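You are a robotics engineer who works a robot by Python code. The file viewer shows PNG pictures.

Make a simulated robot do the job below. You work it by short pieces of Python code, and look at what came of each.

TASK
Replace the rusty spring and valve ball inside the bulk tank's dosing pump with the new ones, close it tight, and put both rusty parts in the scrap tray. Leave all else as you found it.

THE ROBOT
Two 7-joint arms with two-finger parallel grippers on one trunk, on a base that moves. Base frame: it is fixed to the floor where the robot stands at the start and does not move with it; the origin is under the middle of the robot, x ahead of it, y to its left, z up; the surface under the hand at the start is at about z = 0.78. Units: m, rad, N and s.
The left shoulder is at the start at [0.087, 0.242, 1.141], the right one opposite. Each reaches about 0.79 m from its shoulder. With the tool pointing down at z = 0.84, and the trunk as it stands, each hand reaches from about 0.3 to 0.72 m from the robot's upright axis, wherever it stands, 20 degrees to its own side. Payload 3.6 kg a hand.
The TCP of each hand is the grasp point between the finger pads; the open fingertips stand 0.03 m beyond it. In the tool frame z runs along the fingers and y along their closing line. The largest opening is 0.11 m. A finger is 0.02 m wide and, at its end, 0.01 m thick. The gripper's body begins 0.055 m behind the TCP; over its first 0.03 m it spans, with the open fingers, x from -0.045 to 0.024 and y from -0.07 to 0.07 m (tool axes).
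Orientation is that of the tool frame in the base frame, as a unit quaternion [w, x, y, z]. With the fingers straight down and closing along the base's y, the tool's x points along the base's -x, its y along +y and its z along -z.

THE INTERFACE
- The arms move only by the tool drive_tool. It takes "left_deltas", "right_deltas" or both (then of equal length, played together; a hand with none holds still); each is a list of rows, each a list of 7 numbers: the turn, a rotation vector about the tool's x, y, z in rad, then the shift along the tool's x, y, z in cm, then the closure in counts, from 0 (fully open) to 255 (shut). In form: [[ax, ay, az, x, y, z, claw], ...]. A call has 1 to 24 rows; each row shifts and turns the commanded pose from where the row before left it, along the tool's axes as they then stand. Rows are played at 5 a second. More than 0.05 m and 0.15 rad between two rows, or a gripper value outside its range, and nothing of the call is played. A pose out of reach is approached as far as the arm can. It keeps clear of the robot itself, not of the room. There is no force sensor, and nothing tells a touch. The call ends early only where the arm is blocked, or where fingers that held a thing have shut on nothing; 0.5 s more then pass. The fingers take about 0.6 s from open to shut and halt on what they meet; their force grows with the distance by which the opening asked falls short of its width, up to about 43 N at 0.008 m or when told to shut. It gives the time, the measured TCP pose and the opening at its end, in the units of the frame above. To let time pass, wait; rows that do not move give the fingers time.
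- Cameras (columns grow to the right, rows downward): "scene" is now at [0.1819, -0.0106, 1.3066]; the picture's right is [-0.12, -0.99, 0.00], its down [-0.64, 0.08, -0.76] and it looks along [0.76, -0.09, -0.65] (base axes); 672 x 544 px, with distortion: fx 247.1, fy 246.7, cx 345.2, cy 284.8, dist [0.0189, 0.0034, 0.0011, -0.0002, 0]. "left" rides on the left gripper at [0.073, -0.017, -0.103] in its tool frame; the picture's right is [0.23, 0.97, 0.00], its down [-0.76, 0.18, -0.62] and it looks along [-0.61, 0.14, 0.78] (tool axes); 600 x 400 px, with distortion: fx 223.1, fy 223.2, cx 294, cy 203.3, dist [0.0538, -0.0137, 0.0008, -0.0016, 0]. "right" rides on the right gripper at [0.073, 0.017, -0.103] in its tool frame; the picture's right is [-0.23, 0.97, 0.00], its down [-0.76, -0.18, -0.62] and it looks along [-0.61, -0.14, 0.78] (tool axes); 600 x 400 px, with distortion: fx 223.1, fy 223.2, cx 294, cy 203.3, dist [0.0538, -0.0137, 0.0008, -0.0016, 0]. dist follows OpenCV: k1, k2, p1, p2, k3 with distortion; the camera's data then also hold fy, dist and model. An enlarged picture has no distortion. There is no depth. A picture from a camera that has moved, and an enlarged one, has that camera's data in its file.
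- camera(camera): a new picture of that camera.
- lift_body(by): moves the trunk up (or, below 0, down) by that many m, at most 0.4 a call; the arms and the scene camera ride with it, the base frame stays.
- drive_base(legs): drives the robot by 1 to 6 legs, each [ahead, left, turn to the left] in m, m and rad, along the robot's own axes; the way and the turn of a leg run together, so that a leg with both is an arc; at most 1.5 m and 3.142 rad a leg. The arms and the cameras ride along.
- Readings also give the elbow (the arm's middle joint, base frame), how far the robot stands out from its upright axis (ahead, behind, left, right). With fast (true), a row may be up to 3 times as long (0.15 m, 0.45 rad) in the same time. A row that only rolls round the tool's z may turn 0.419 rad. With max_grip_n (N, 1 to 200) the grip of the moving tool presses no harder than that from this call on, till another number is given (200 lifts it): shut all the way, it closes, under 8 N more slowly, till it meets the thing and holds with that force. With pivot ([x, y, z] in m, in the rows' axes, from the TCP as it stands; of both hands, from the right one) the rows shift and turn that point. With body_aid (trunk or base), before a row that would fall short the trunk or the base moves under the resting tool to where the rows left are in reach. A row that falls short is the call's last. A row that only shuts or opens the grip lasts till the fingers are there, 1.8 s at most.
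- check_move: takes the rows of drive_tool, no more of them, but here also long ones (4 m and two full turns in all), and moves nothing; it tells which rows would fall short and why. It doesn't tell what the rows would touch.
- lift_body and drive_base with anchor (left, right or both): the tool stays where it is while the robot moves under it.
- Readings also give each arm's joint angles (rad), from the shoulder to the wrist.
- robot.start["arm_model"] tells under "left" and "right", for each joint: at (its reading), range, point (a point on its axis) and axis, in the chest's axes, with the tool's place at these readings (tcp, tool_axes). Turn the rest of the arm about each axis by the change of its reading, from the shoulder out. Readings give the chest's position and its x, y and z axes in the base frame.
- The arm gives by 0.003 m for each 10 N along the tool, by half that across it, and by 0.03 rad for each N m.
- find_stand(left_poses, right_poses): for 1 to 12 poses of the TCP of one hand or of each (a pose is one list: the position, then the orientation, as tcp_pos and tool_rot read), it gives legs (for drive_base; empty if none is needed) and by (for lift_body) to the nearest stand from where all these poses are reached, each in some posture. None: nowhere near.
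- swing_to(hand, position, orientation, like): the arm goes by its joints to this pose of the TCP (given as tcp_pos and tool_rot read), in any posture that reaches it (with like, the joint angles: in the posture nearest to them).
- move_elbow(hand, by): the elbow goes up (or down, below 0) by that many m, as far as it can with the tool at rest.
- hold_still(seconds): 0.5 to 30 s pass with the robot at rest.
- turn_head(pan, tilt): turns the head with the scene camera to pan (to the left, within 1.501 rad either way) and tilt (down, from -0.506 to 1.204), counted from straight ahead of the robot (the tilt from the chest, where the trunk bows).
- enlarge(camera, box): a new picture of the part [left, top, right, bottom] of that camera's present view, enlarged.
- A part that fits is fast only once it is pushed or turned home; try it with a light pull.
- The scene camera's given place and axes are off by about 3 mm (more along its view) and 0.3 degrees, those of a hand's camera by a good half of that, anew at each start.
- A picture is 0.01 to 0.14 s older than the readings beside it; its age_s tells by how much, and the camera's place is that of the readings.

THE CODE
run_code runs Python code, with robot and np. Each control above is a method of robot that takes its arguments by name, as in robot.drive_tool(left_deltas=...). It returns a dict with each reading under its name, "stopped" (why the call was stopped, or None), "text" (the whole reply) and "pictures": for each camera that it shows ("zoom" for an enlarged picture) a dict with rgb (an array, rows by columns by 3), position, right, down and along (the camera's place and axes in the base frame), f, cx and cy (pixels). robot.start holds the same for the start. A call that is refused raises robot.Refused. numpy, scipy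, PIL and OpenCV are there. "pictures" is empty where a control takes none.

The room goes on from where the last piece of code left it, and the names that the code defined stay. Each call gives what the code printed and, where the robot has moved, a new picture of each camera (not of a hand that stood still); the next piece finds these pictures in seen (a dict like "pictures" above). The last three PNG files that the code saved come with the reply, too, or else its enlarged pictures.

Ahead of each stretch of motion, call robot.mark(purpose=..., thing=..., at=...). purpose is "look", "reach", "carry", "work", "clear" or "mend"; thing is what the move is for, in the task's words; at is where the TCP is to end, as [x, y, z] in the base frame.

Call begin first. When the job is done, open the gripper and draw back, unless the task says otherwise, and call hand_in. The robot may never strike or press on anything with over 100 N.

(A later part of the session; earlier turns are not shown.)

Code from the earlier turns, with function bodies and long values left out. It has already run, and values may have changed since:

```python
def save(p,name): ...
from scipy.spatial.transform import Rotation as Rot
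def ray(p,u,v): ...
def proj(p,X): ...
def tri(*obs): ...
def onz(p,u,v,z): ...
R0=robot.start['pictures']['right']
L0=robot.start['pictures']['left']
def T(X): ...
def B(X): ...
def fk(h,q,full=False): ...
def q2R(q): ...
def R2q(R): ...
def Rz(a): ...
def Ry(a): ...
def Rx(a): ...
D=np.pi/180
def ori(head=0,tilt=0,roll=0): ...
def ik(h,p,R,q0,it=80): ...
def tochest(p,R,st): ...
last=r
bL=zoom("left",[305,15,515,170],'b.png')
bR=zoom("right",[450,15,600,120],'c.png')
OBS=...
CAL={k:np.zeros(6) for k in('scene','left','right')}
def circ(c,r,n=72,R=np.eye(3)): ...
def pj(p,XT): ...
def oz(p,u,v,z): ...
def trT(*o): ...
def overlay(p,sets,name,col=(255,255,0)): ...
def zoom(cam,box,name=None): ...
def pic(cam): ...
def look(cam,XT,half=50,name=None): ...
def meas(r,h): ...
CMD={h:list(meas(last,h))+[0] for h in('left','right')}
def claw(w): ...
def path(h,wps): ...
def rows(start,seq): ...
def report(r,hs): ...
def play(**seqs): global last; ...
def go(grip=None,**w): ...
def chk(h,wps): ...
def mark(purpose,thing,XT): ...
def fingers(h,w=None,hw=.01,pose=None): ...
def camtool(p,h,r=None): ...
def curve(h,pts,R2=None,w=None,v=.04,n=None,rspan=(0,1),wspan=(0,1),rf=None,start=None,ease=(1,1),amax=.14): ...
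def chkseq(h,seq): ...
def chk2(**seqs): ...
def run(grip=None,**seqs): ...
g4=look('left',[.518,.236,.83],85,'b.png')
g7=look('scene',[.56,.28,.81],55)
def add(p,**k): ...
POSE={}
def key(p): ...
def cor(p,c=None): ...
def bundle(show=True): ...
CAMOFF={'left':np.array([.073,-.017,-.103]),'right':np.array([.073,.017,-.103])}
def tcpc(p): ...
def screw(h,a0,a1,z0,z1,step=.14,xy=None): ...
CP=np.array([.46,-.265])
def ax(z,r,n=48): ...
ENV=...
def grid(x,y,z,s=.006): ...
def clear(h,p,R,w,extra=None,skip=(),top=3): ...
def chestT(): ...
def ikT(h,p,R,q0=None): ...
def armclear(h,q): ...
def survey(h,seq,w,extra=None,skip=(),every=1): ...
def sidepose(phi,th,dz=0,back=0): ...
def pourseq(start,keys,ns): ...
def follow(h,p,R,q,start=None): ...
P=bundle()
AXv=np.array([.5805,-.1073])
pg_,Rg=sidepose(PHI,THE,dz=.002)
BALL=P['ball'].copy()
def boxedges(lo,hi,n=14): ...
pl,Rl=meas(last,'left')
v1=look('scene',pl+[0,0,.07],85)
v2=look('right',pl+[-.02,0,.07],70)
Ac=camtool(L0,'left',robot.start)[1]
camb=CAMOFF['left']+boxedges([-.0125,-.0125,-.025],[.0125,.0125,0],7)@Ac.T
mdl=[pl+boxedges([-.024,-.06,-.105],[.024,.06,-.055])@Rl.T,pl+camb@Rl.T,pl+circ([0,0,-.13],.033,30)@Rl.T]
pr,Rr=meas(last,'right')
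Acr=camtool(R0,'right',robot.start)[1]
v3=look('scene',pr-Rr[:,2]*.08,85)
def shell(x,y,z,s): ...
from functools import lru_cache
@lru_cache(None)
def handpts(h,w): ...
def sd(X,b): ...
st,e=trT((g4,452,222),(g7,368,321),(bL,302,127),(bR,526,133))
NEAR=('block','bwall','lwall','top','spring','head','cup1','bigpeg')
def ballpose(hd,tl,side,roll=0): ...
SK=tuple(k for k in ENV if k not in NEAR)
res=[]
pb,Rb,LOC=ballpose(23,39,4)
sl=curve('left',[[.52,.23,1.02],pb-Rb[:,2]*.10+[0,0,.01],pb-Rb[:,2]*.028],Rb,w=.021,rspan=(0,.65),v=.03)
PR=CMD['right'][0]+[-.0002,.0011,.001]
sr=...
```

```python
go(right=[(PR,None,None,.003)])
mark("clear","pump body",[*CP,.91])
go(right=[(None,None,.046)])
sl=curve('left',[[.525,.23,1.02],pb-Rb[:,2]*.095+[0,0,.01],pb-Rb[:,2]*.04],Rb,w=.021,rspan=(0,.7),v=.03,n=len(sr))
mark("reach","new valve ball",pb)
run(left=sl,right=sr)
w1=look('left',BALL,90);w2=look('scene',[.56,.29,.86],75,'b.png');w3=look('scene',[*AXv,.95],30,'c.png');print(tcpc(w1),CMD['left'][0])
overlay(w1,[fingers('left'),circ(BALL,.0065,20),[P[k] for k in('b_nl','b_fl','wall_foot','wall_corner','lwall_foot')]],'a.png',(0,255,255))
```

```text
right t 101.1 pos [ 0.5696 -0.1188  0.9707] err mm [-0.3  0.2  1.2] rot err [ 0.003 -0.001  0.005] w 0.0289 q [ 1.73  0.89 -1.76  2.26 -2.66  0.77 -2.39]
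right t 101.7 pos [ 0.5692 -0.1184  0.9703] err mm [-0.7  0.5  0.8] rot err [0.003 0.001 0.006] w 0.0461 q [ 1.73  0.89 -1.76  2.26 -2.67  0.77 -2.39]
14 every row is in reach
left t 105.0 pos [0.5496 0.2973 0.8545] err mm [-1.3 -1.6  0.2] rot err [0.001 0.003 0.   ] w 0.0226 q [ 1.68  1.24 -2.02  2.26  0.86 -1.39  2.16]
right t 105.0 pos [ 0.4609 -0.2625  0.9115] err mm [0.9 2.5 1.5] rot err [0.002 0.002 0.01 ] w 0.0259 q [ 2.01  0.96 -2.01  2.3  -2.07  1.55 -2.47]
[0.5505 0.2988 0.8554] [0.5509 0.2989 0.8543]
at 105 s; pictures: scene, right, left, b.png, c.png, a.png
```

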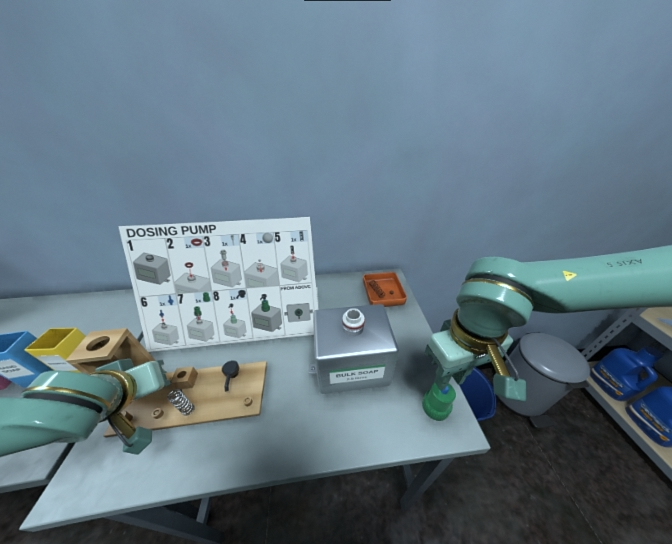

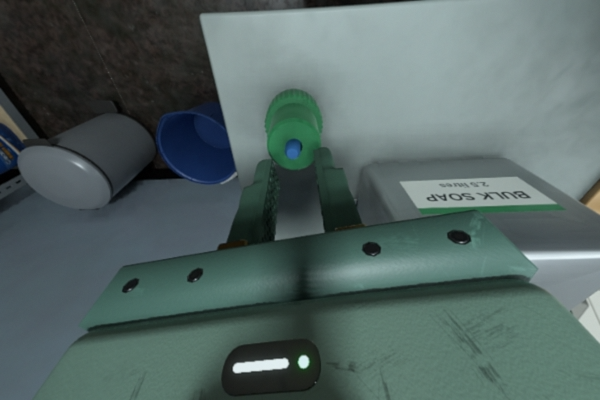

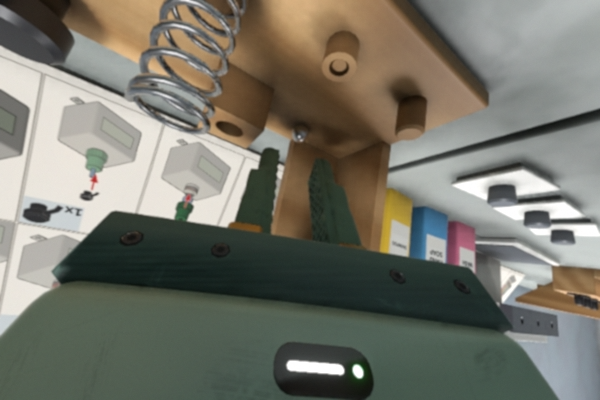

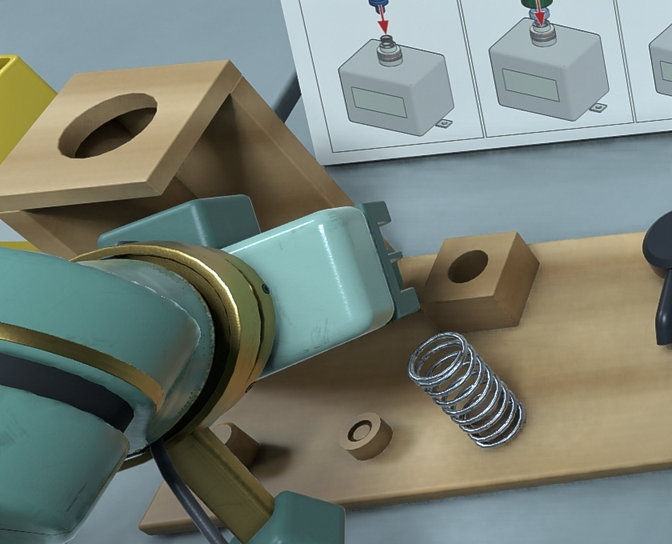

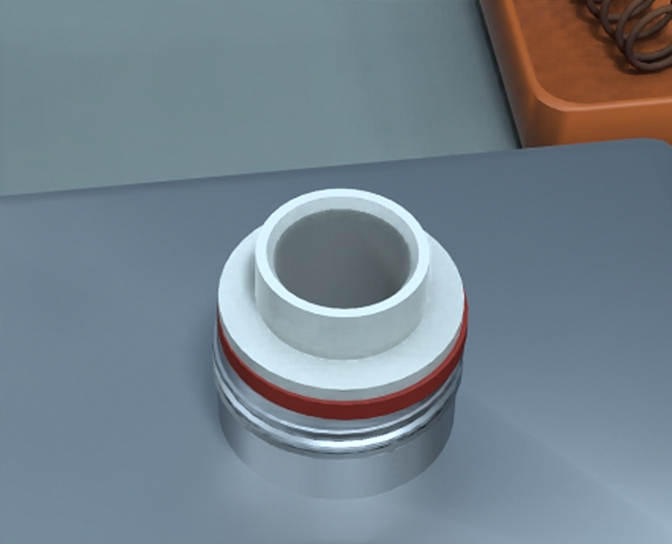

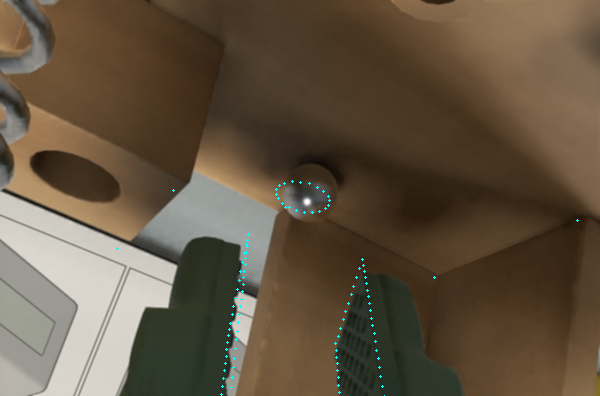

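```python
w4=look('left',BALL,55,'c.png')
add(w1,ball=(310,192),b_nl=(190,181),b_fl=(131,241),block=(76,176),wall_corner=(438,273),lwall_foot=(577,214),wall_foot=(294,213))
for k in('b_nl','b_fl'): OBS[k]=[o for o in OBS[k]]
P=bundle(False)
for k in('ball','b_nl','b_fl','block','wall_foot','wall_corner','lwall_foot','t_nr'): print(k,P[k],pj(w1,P[k]))
print(POSE[key(w1)])
pl,Rl=meas(last,'left')
overlay(w2,[pl+boxedges([-.045,-.022,-.108],[-.022,.022,-.068],8)@Rl.T,pl+boxedges([-.022,-.055,-.107],[.022,.055,-.055])@Rl.T,boxedges(*ENV['top'])],'a.png')
overlay(w1,[fingers('left'),[P[k] for k in('ball','b_nl','b_fl','wall_foot','wall_corner','lwall_foot')]],'b.png',(0,255,255))
```

```text
scene [-0.0001  0.0018 -0.0013  0.0036 -0.0047  0.0027] [0.0009 0.0013 0.0011 0.0021 0.0019 0.0015]
left [-0.0008  0.001  -0.0009 -0.003  -0.0045  0.0024] [0.0006 0.0008 0.0008 0.0016 0.0014 0.0016]
right [-0.0006  0.0001 -0.      0.0002 -0.0017  0.0004] [0.0004 0.0008 0.0012 0.0017 0.0016 0.0016]
rms 1.1518618293456804 10.083532522028264 pose max [0.0006 0.0006 0.0004 0.0006 0.001  0.0008]
ball [0.5879 0.3111 0.7965] [309.646  192.0555]
b_nl [0.5664 0.2759 0.8202] [189.4553 181.0778]
b_fl [0.6    0.2755 0.8208] [130.4634 240.6417]
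block [0.5827 0.2586 0.8207] [ 76.62   177.9619]
wall_foot [0.6043 0.3148 0.791 ] [292.9248 202.9165]
wall_corner [0.6048 0.3657 0.7903] [437.8086 273.1183]
lwall_foot [0.5539 0.3649 0.7912] [579.2468 214.6493]
t_nr [0.5522 0.3132 0.9453] [261.6339 959.7771]
[-0.0002  0.0003 -0.0003  0.0001 -0.0001 -0.0001]
at 105 s; pictures: c.png, a.png, b.png
```

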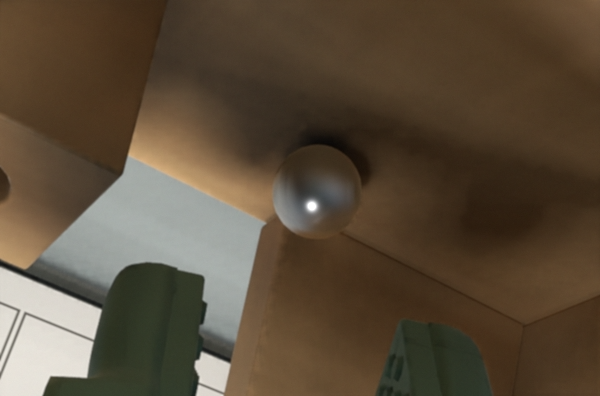

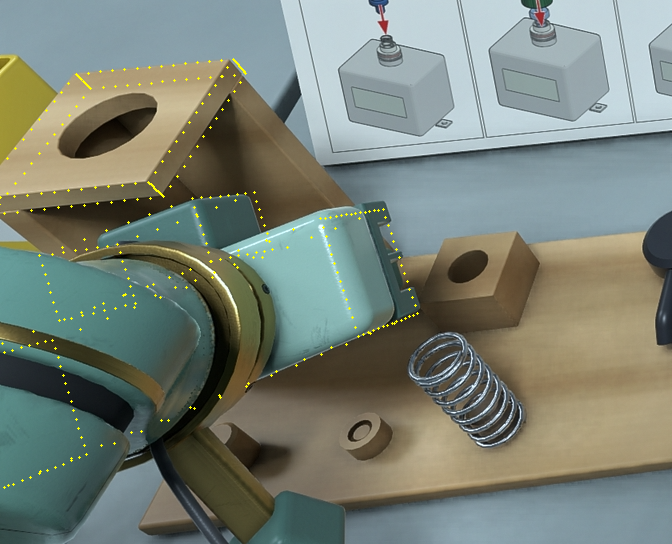

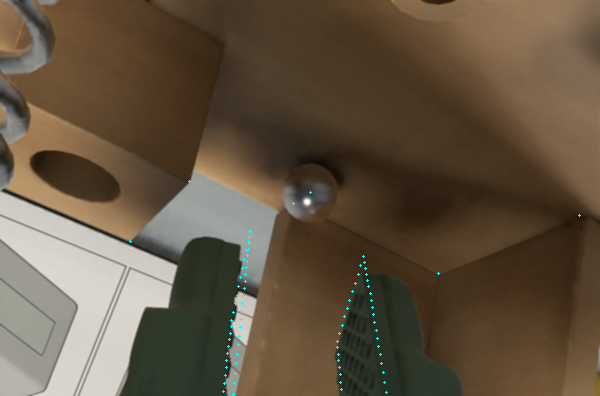

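```python
def raytool(p,u,v):
    "ray in the tool frame (camera fixed to its mount)"
    h=p['cam'];A=Ac if h=='left' else Acr;c=CAL[h]
    d=Rot.from_rotvec(c[3:]).as_matrix()@np.array([(u-p['cx'])/p['f'],(v-p['cy'])/p['f'],1]);return CAMOFF[h]+A@c[:3],A@d/np.linalg.norm(d)
def onplane(p,u,v,i,val):
    o,d=raytool(p,u,v);return o+d*(val-o[i])/d[i]
for z in(.028,.03): print(onplane(w4,401,320,2,z),onplane(w4,204,274,2,z))
BALL=P['ball'].copy()
pc=tcpc(w1);bt=Rl.T@(BALL-pc);print('ball in tool',bt,onplane(w4,317,191,2,bt[2]))
ENV.update(board=([.49,.093,.78],[.613,.375,.790]),block=([.566,.2425,.78],[.600,.2758,.8208]),bwall=([.6045,.3135,.78],[.613,.374,.945]),lwall=([.5535,.365,.78],[.613,.374,.945]),top=([.552,.313,.937],[.613,.374,.9455]))
for hd,tl,sdd in[(23,39,4),(23,38,4)]:
    R=ori(hd,tl)@Rx(sdd*D);p=BALL-R@[.0048,0,.0255];print(p,clear('left',p,R,.0226,top=7))
```

```text
[0.0092 0.011  0.028 ] [ 0.0098 -0.0132  0.028 ]
[0.0083 0.0115 0.03  ] [ 0.0089 -0.0132  0.03  ]
ball in tool [0.0065 0.0015 0.0706] [0.0064 0.0022 0.0706]
[0.5759 0.3079 0.8193] [(-0.0015, 'fing', 'board'), (0.0025, 'fing', 'block'), (0.0072, 'fing', 'bwall'), (0.0075, 'fing', 'table'), (0.0095, 'body', 'spring'), (0.0138, 'body', 'top'), (0.0169, 'body', 'lwall')]
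[0.5763 0.3081 0.8195] [(-0.0015, 'fing', 'board'), (0.0029, 'fing', 'block'), (0.0071, 'fing', 'bwall'), (0.0075, 'fing', 'table'), (0.0113, 'body', 'spring'), (0.0115, 'body', 'top'), (0.0156, 'body', 'lwall')]
at 105 s; pictures: none, as the robot has not moved
```

```python
PBC=CMD['left'][0]+Rb@[.0012,.003,.0445]
go(left=[(PBC-Rb[:,2]*.011,None,None,.009)])
w5=look('left',BALL,55,'a.png');w6=look('scene',[.56,.29,.86],75,'b.png');print(tcpc(w5),CMD['left'][0])
```

```text
left t 106.3 pos [0.5679 0.3085 0.8285] err mm [-1.4  1.1  1.1] rot err [-0.002  0.005 -0.001] w 0.0226 q [ 1.66  1.2  -2.06  2.15  0.78 -1.27  2.15]
[0.5688 0.3092 0.8303] [0.5693 0.3074 0.8274]
at 106 s; pictures: scene, left, a.png, b.png
```

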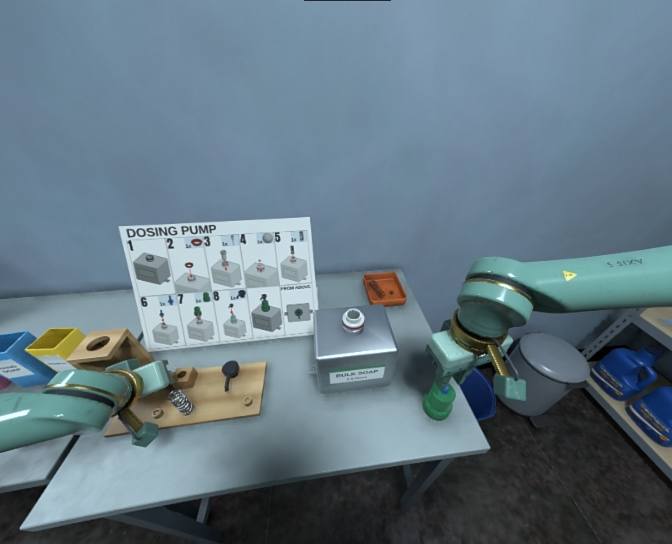

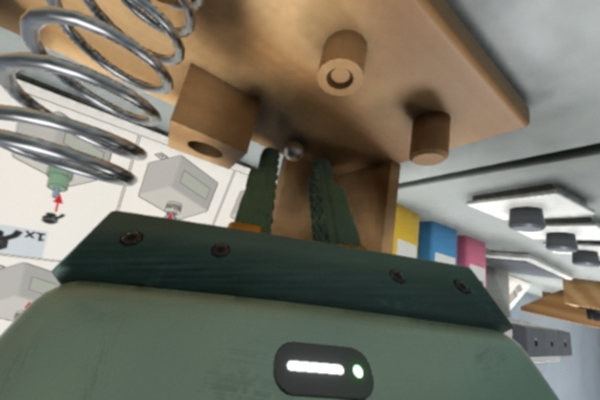

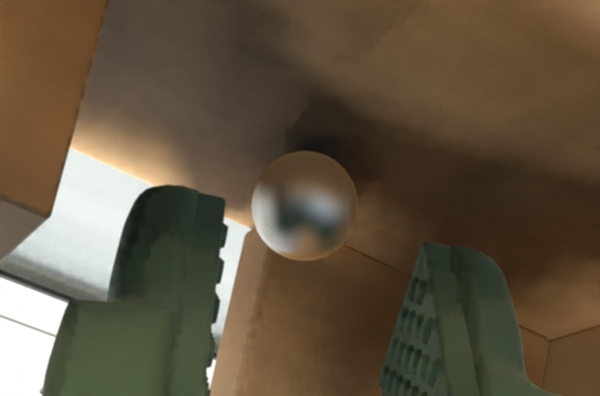

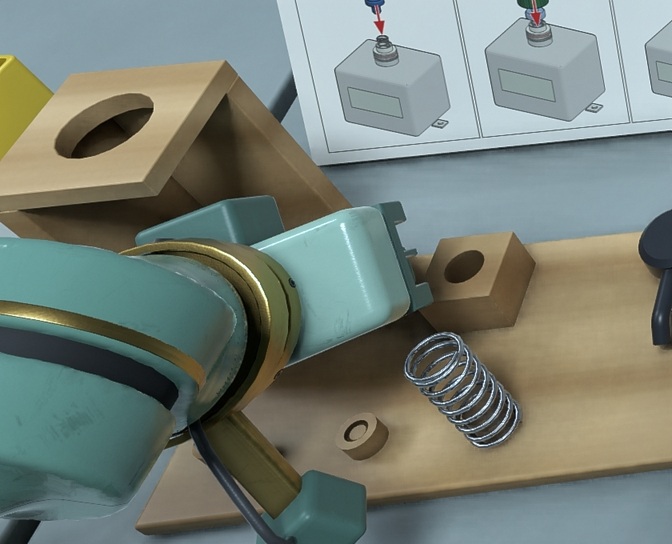

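```python
def balltool(p,u,v,du):
    o,d=raytool(p,u,v);a=np.arccos(raytool(p,u-du/2,v)[1]@raytool(p,u+du/2,v)[1]);return o+d*.0131/2/np.sin(a/2)
print(balltool(w4,317,191,88),balltool(w5,304,206,105),meas(last,'left')[1].T@(BALL-tcpc(w5)),onplane(w5,304,206,2,.0385))
PBC=CMD['left'][0]+Rb@[.0008,-.002,.012]
go(left=[(PBC,None,None,.005)])
w7=look('left',BALL,55,'a.png');w6=look('scene',[.56,.29,.86],75,'b.png');print(tcpc(w7),CMD['left'][0],meas(last,'left')[1].T@(BALL-tcpc(w7)))
```

```text
[0.0052 0.0025 0.0736] [ 0.0061 -0.003   0.038 ] [ 0.0068 -0.0031  0.0382] [ 0.0058 -0.0029  0.0385]
left t 107.3 pos [0.5732 0.3054 0.8197] err mm [-3.5 -2.   2. ] rot err [ 0.     0.005 -0.   ] w 0.0227 q [ 1.63  1.17 -2.05  2.11  0.77 -1.26  2.15]
[0.5754 0.3063 0.82  ] [0.5767 0.3075 0.8177] [0.0043 0.0013 0.0267]
at 107 s; pictures: scene, left, a.png, b.png
```

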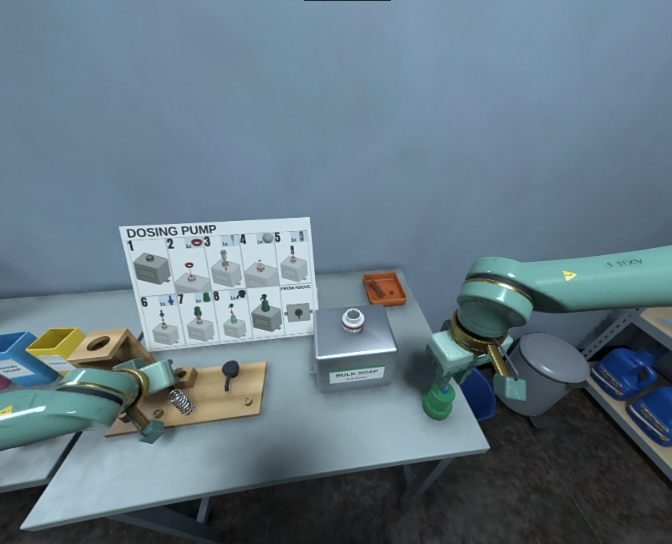

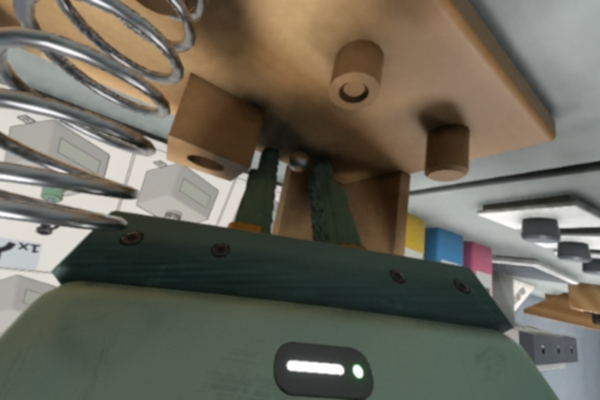

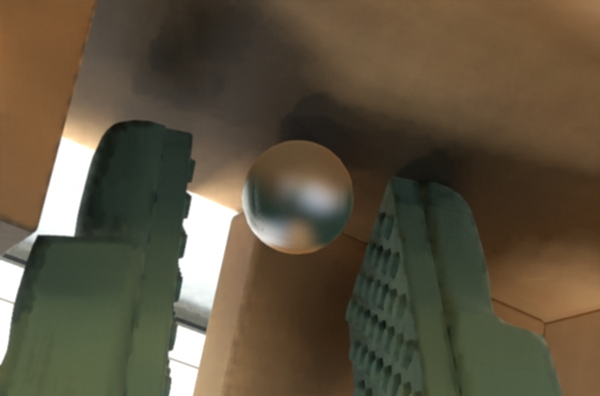

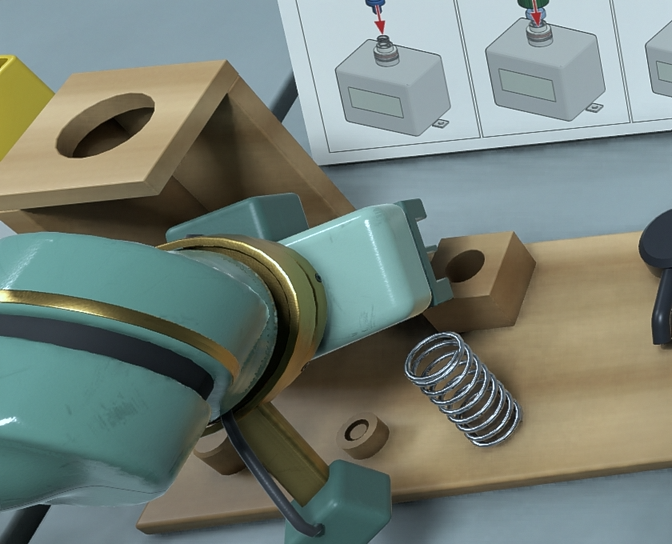

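```python
print(balltool(w7,298,197,111))
PBC=PBC+[.0014,.0008,.0003]
go(left=[(PBC,None,None,.005)])
go(grip=12,left=[(None,None,0)])
w8=look('left',BALL,55,'a.png');print(tcpc(w8),meas(last,'left')[1].T@(BALL-tcpc(w8)))
```

```text
[0.0056 0.0004 0.0255]
left t 108.1 pos [0.5754 0.3071 0.8205] err mm [-2.7 -1.2  2.5] rot err [0.004 0.002 0.003] w 0.0227 q [ 1.63  1.16 -2.05  2.1   0.77 -1.26  2.16]
left t 109.1 pos [0.5759 0.3072 0.8202] err mm [-2.2 -1.1  2.2] rot err [0.006 0.    0.006] w 0.0114 q [ 1.63  1.16 -2.05  2.1   0.77 -1.27  2.16]
[0.578  0.3081 0.8195] [0.0065 0.0003 0.0244]
at 109 s; pictures: scene, left, a.png
```

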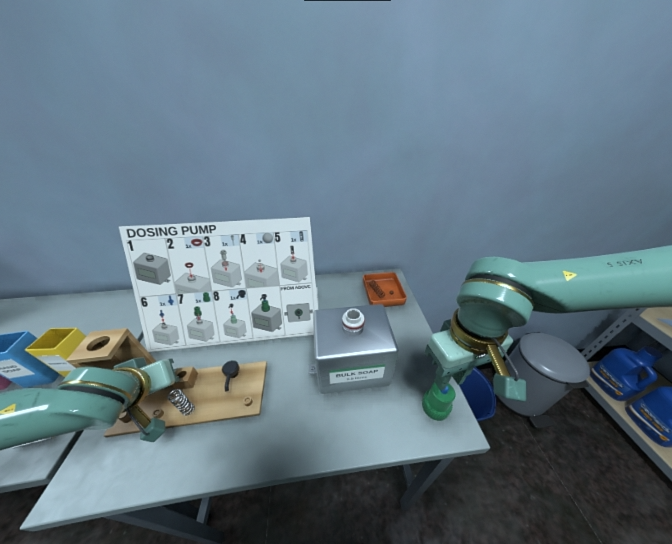

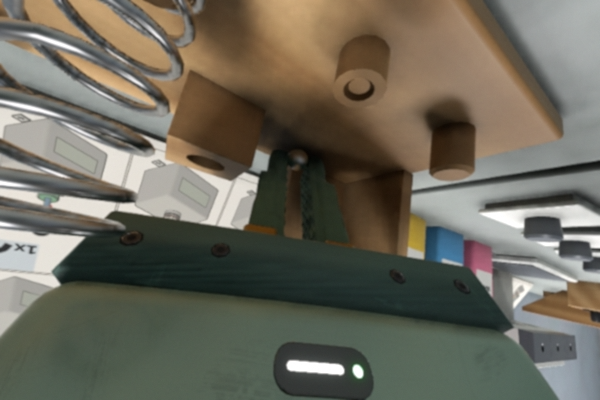

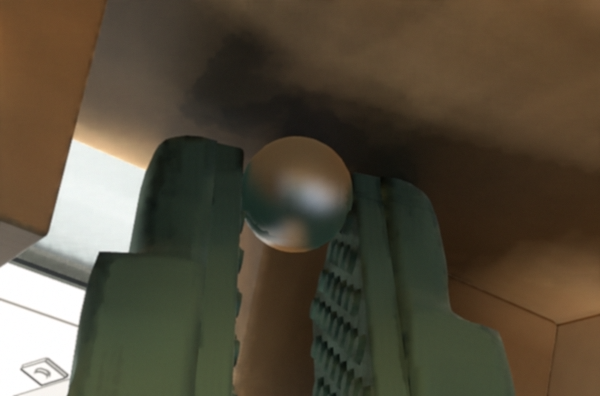

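```python
mark("carry","new valve ball",[.587,-.107,.989])
go(left=[(PBC+[0,0,.004]-Rb[:,2]*.003,None,None,.006),(pb+[.001,.002,0]-Rb[:,2]*.03,None,None,.011)])
w9=zoom('left',[245,120,355,195],'a.png');print(tcpc(w9))
```

```text
left t 110.6 pos [0.5565 0.3003 0.8476] err mm [-1.5 -2.4  1. ] rot err [0.005 0.002 0.006] w 0.0114 q [ 1.67  1.23 -2.03  2.23  0.83 -1.37  2.17]
[0.5578 0.3017 0.8457]
at 111 s; pictures: scene, left, a.png
```

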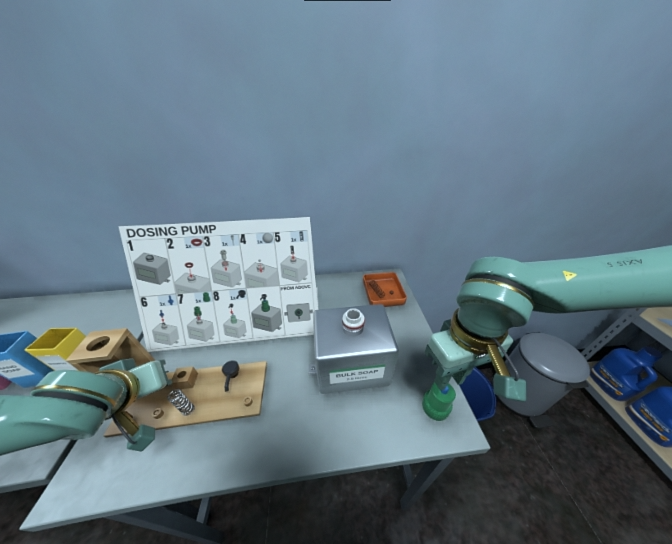

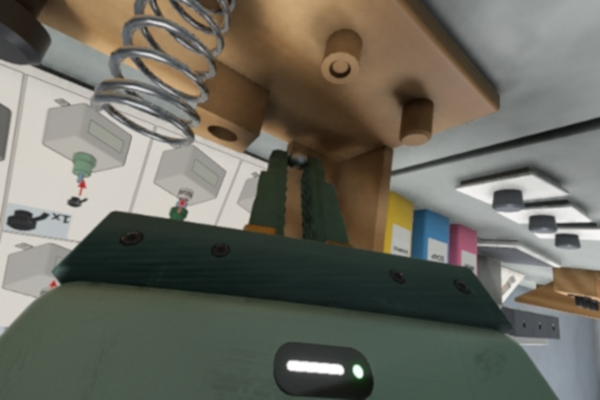

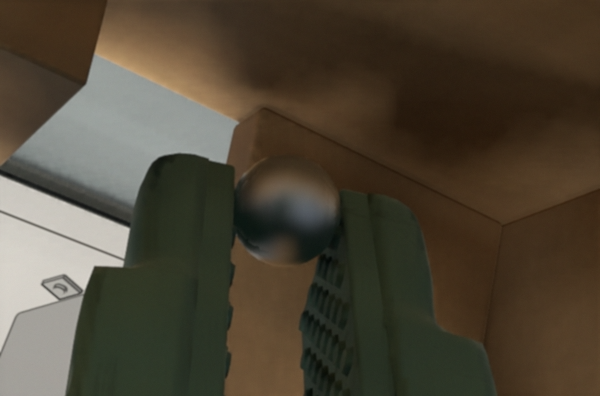

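```python
BT=balltool(w9,288,210,110);print(BT)
MO=oz(w3,343,252,P['mouth'][2]);print('mouth',MO,P['mouth'])
Rd=ori(0);pd_=np.array([MO[0],MO[1],.9555+.03+.003])-Rd@[.0065,0,0]
sl=curve('left',[pb-Rb[:,2]*.09+[0,0,.005],[.52,.24,.99],[.56,.05,1.04],pd_+[0,.01,.05],pd_+[0,0,.012]],Rd,rspan=(.14,.8),v=.035)
print(min(clear('left',s[0],s[1],.012,top=1,skip=('head',)) for s in sl))
run(left=sl)
x1=look('left',MO,60,'a.png');x2=look('scene',MO,32,'b.png');print(tcpc(x1),pd_)
```

```text
[ 0.0074 -0.0006  0.0239]
mouth [ 0.581  -0.1075  0.9552] [ 0.5807 -0.1074  0.9552]
[(0.0129, 'body', 'top')]
18 every row is in reach
left t 114.7 pos [ 0.5855 -0.1109  0.9998] err mm [-2.  -3.3 -0.7] rot err [0.004 0.004 0.001] w 0.0114 q [ 1.99 -0.05 -1.73  1.23  2.41 -1.81  1.82]
[ 0.5885 -0.1085  1.0006] [ 0.5875 -0.1075  0.9885]
at 115 s; pictures: scene, left, a.png, b.png
```

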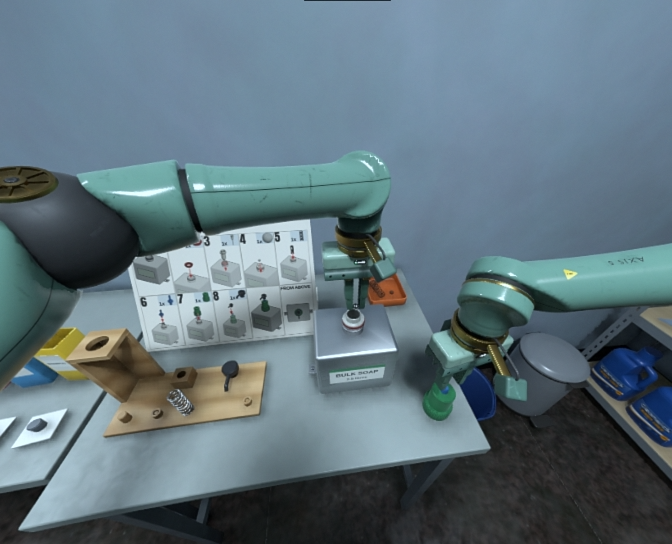

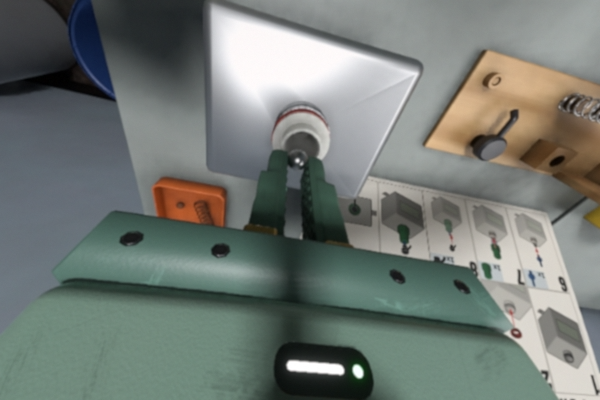

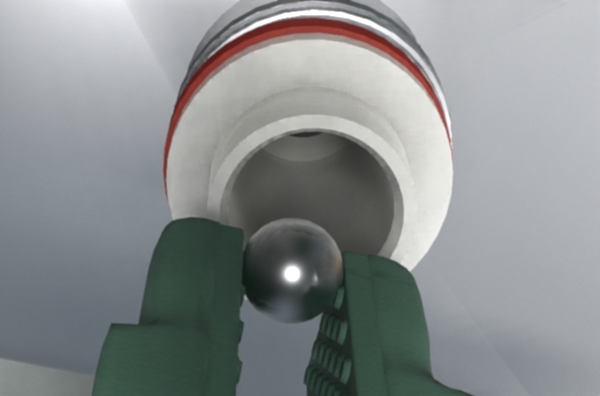

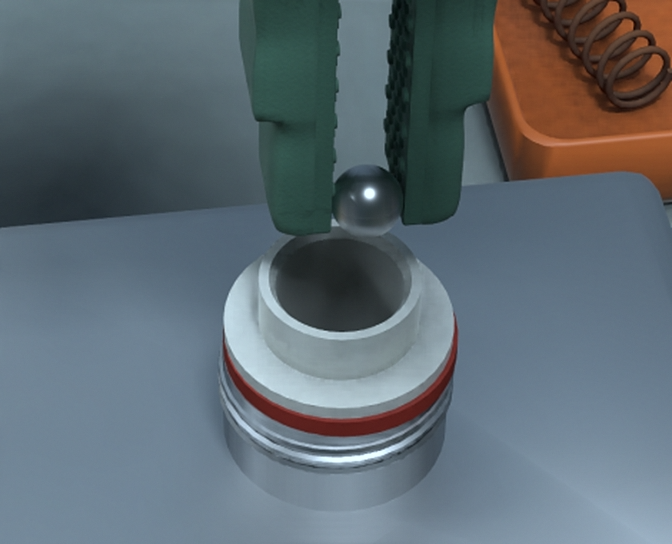

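```python
a=oz(x1,293,270,.9757)-oz(x1,312,212,.9552);b=oz(x2,368,201,.9757)-oz(x2,339,282,.9552);print(a,b)
off=(a+b)/2
go(left=[(CMD['left'][0]-[off[0],off[1],.0115],None,None,.006)])
x1=look('left',MO,60,'a.png');x2=look('scene',MO,32,'b.png');print(tcpc(x1),pd_)
```

```text
[-0.0007 -0.0033  0.0205] [-0.0002 -0.0049  0.0205]
left t 115.6 pos [ 0.5873 -0.1054  0.9896] err mm [-0.6 -1.9  0.6] rot err [0.004 0.004 0.001] w 0.0114 q [ 1.97 -0.03 -1.74  1.25  2.38 -1.78  1.82]
[ 0.5886 -0.1042  0.9889] [ 0.5875 -0.1075  0.9885]
at 116 s; pictures: scene, left, a.png, b.png
```

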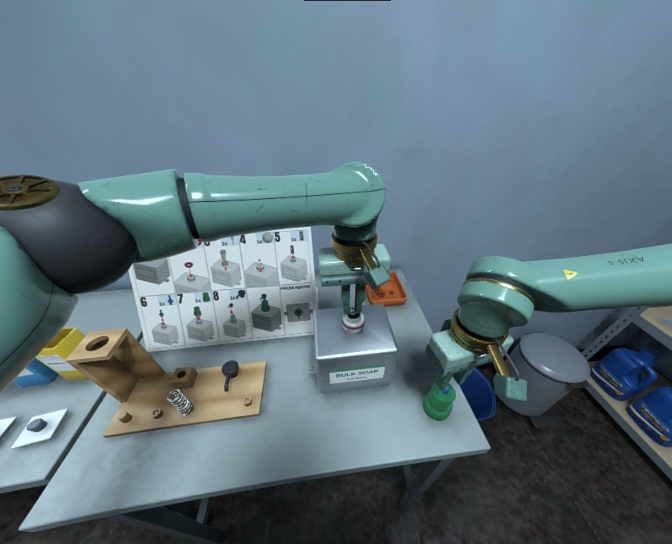

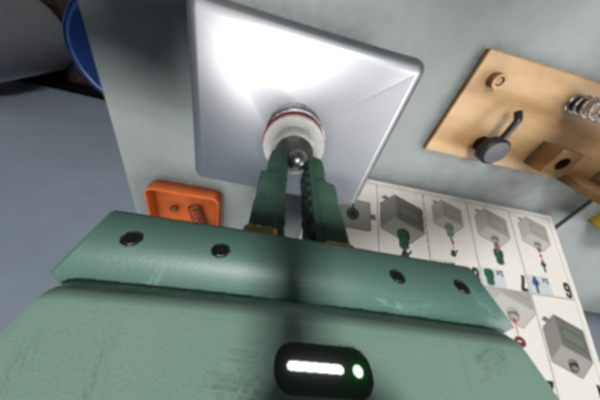

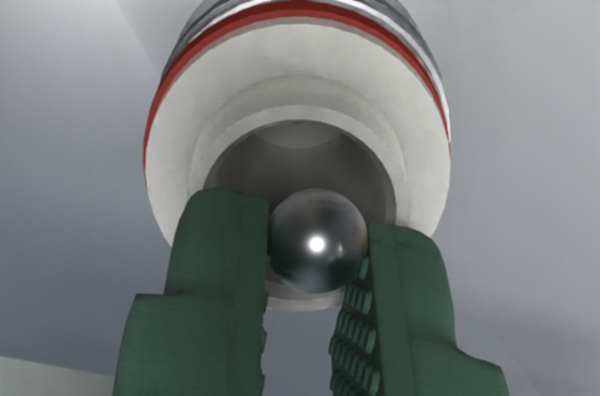

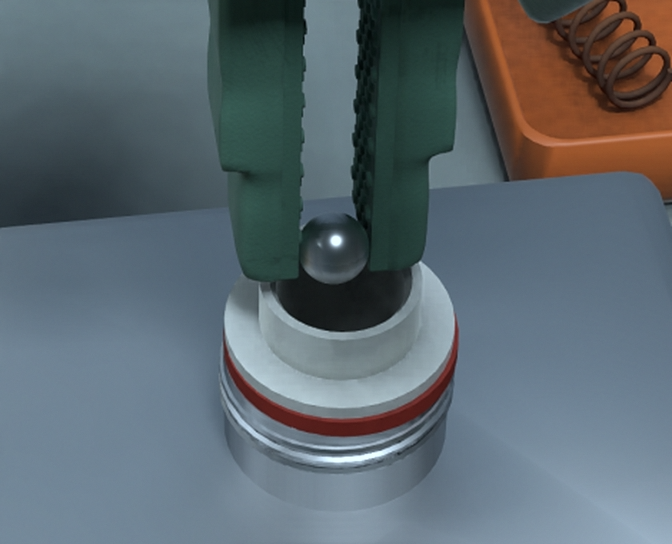

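```python
mark("clear","new valve ball",[.592,-.09,1.06])
go(left=[(None,None,.022)])
run(left=curve('left',[[.592,-.098,1.03],[.594,-.085,1.06]],w=.036,v=.035))
x3=look('left',[*MO[:2],.94],50,'a.png');x4=look('scene',MO,32,'b.png')
x5=look('scene',[.517,.233,.83],35,'c.png')
print(trT((g4,452,222),(g7,368,321),(bL,302,127),(bR,526,133)))
```

```text
left t 116.6 pos [ 0.5879 -0.1057  0.9901] err mm [-0.1 -2.2  1.1] rot err [0.004 0.004 0.001] w 0.0214 q [ 1.97 -0.04 -1.74  1.25  2.38 -1.78  1.82]
4 every row is in reach
left t 117.9 pos [ 0.5933 -0.0862  1.0601] err mm [-0.7 -1.2  0.1] rot err [0.004 0.004 0.001] w 0.0345 q [ 2.1   0.   -1.7   1.22  2.55 -1.92  1.82]
(array([0.5167, 0.2324, 0.8579]), array([0.0006, 0.0009, 0.0011, 0.0006]))
at 118 s; pictures: scene, left, a.png, b.png, c.png
```

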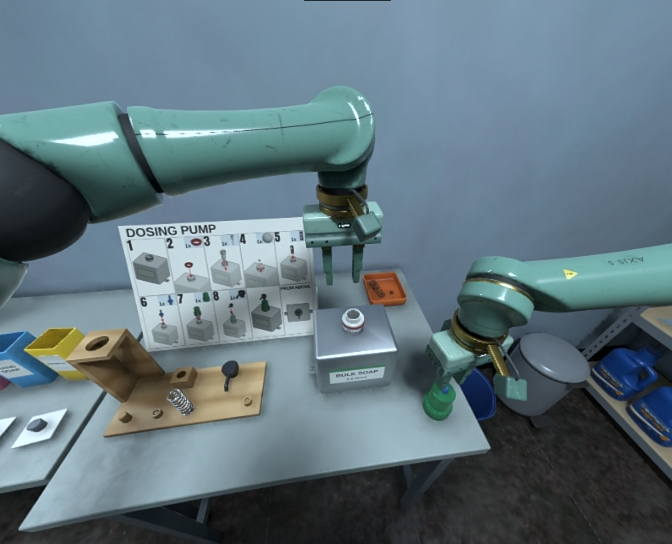

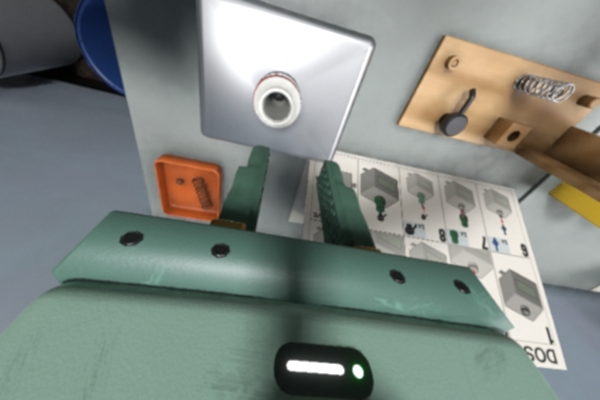

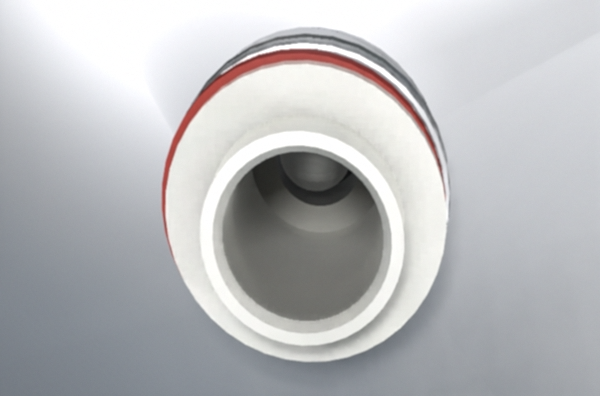

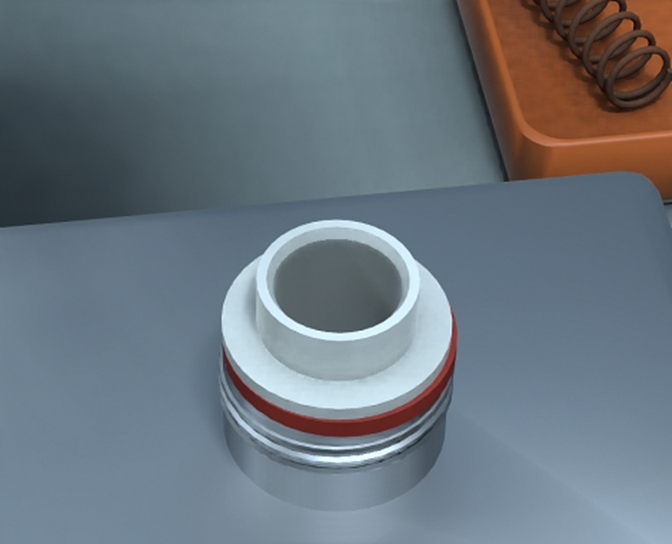

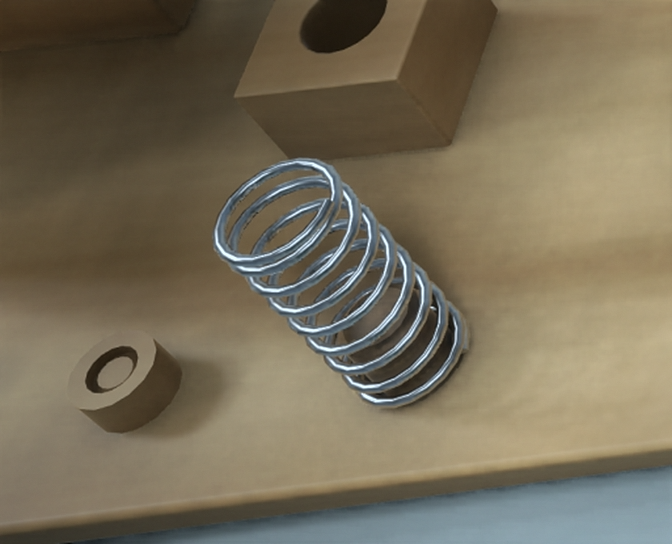

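```python
NS=np.array([.5172,.2332])
mark("reach","new spring",[*NS,.875])
run(left=curve('left',[[.54,.12,1.06],[*NS,.99],[*NS,.90]],w=.038,v=.04))
y1=look('left',[*NS,.845],60);y2=look('scene',[*NS,.85],40);print(tcpc(y1))
ss=[circ([*NS,.858],.011,30),circ([*NS,.791],.011,30)]
overlay(y1,ss,'a.png',(255,0,0));overlay(y2,ss,'b.png',(255,0,0))
```

```text
13 every row is in reach
left t 120.9 pos [0.5143 0.2304 0.8993] err mm [-2.9 -2.8 -0.7] rot err [0.002 0.002 0.001] w 0.0376 q [ 1.78  1.07 -1.77  2.09  2.   -1.69  1.55]
[0.5163 0.2331 0.8987]
at 121 s; pictures: scene, left, a.png, b.png
```

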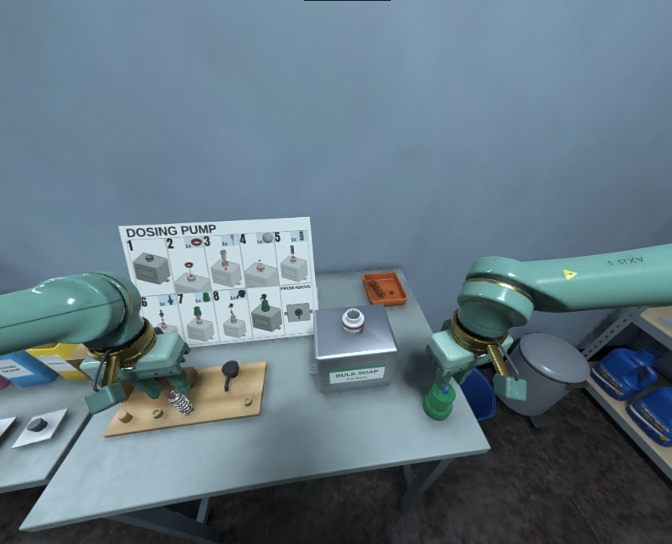

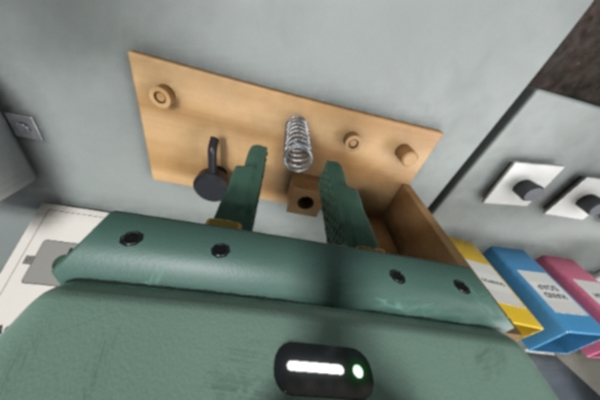

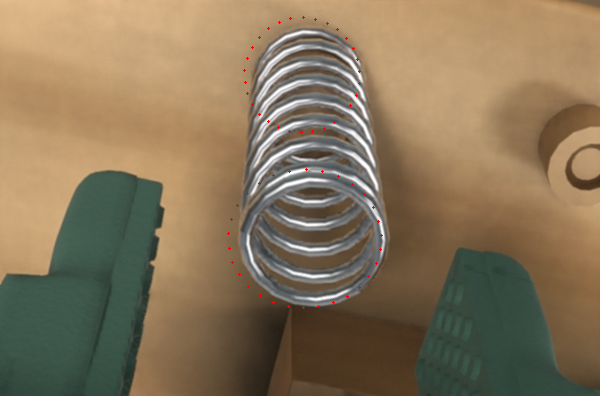

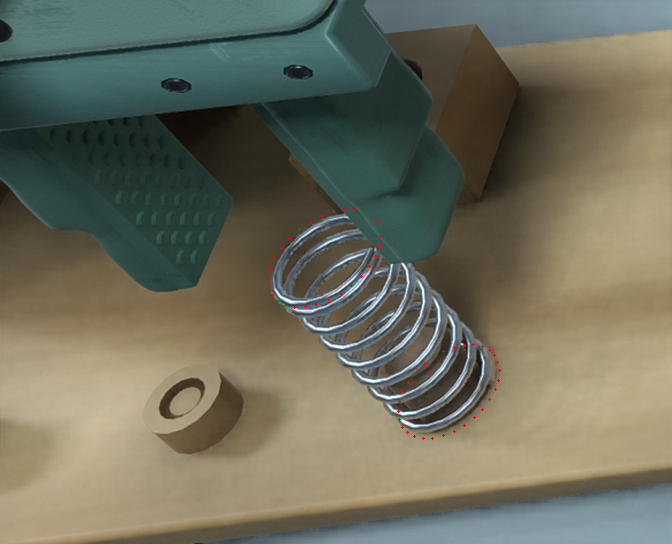

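```python
o=onplane(y1,313,242,2,.042);print(o)
SG=CMD['left'][0]+[-o[0],o[1]+.0008,0];SG[2]=.8745
go(left=[(SG,None,.032,.013)])
go(grip=14,left=[(None,None,0)])
y3=zoom('left',[235,110,355,200],'c.png')
mark("carry","new spring",[*MO[:2],.988])
go(left=[(SG+[0,0,.012],None,None,.012),(SG+[0,0,.045],None,None,.017)])
y4=zoom('left',[235,110,355,200],'a.png');y5=look('scene',[*NS,.86],40,'b.png');print(tcpc(y4))
```

```text
[-0.0012  0.0016  0.042 ]
left t 121.7 pos [0.5155 0.2334 0.8744] err mm [-2.9 -2.2 -0.1] rot err [0.002 0.002 0.001] w 0.0316 q [ 1.71  1.06 -1.78  2.06  1.92 -1.64  1.51]
left t 123.2 pos [0.5155 0.2345 0.8756] err mm [-2.9 -1.   1.1] rot err [0.002 0.004 0.001] w 0.0211 q [ 1.72  1.06 -1.78  2.06  1.93 -1.64  1.51]
left t 124.3 pos [0.5177 0.235  0.9178] err mm [-0.7 -0.5 -1.7] rot err [0.002 0.004 0.001] w 0.0211 q [ 1.82  1.08 -1.75  2.09  2.07 -1.74  1.54]
[0.518  0.2379 0.9176]
at 124 s; pictures: scene, left, c.png, a.png, b.png
```

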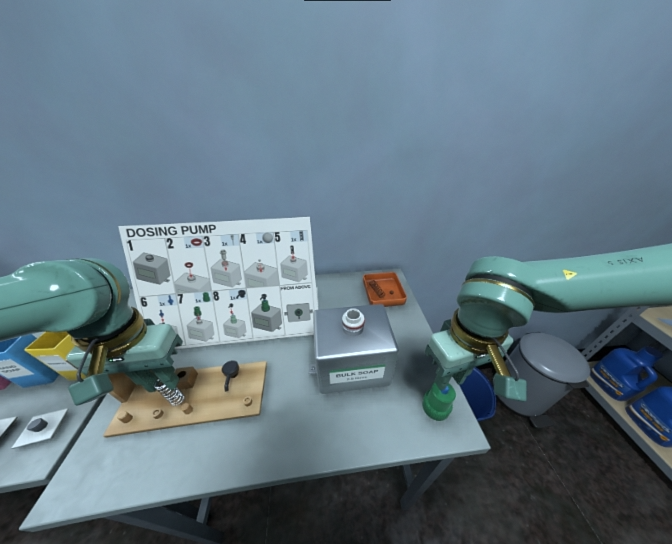

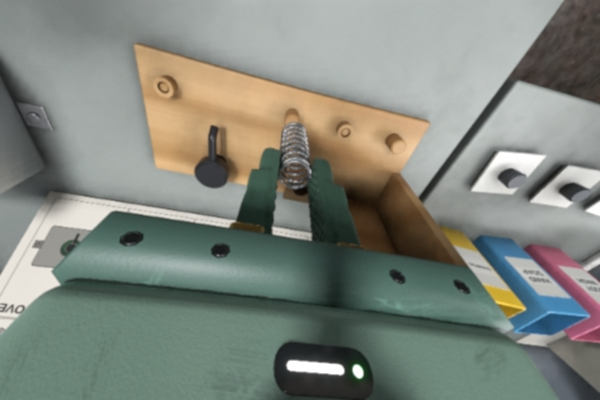

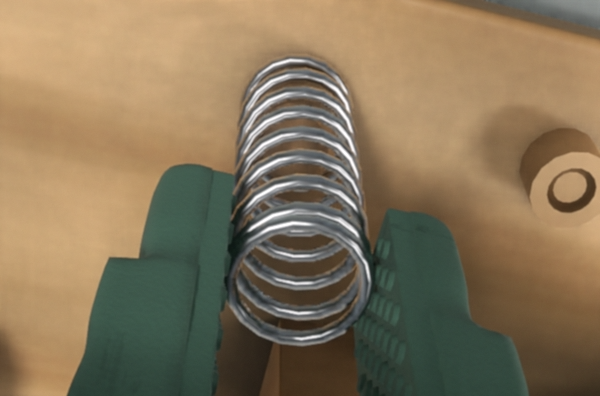

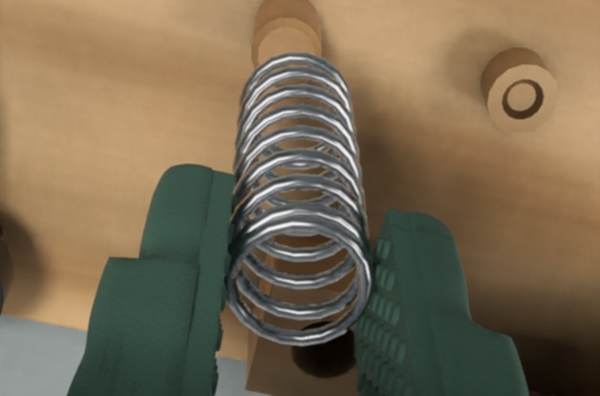

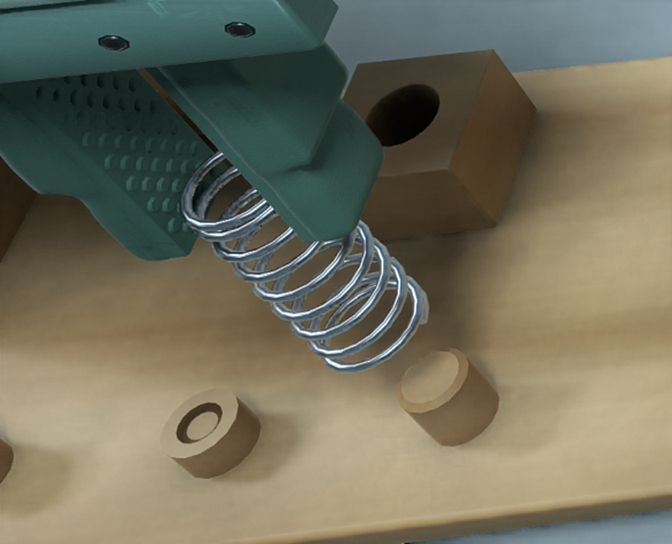

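```python
MO=oz(x4,338,280,.9552);print(MO)
tg=np.array([MO[0]+.0003,MO[1]+.002])
run(left=curve('left',[[.52,.22,1.02],[.56,.03,1.085],[*tg,1.085],[*tg,1.045]],v=.04))
y6=look('left',MO,55,'a.png');y7=look('scene',MO+[0,0,.015],32,'b.png');print(tcpc(y6))
```

```text
[ 0.5807 -0.1069  0.9552]
13 every row is in reach
left t 127.3 pos [ 0.5822 -0.1072  1.0459] err mm [ 1.2 -2.3  0.9] rot err [0.003 0.006 0.001] w 0.0211 q [ 2.09 -0.05 -1.72  1.22  2.53 -1.87  1.83]
[ 0.5826 -0.106   1.0453]
at 127 s; pictures: scene, left, a.png, b.png
```

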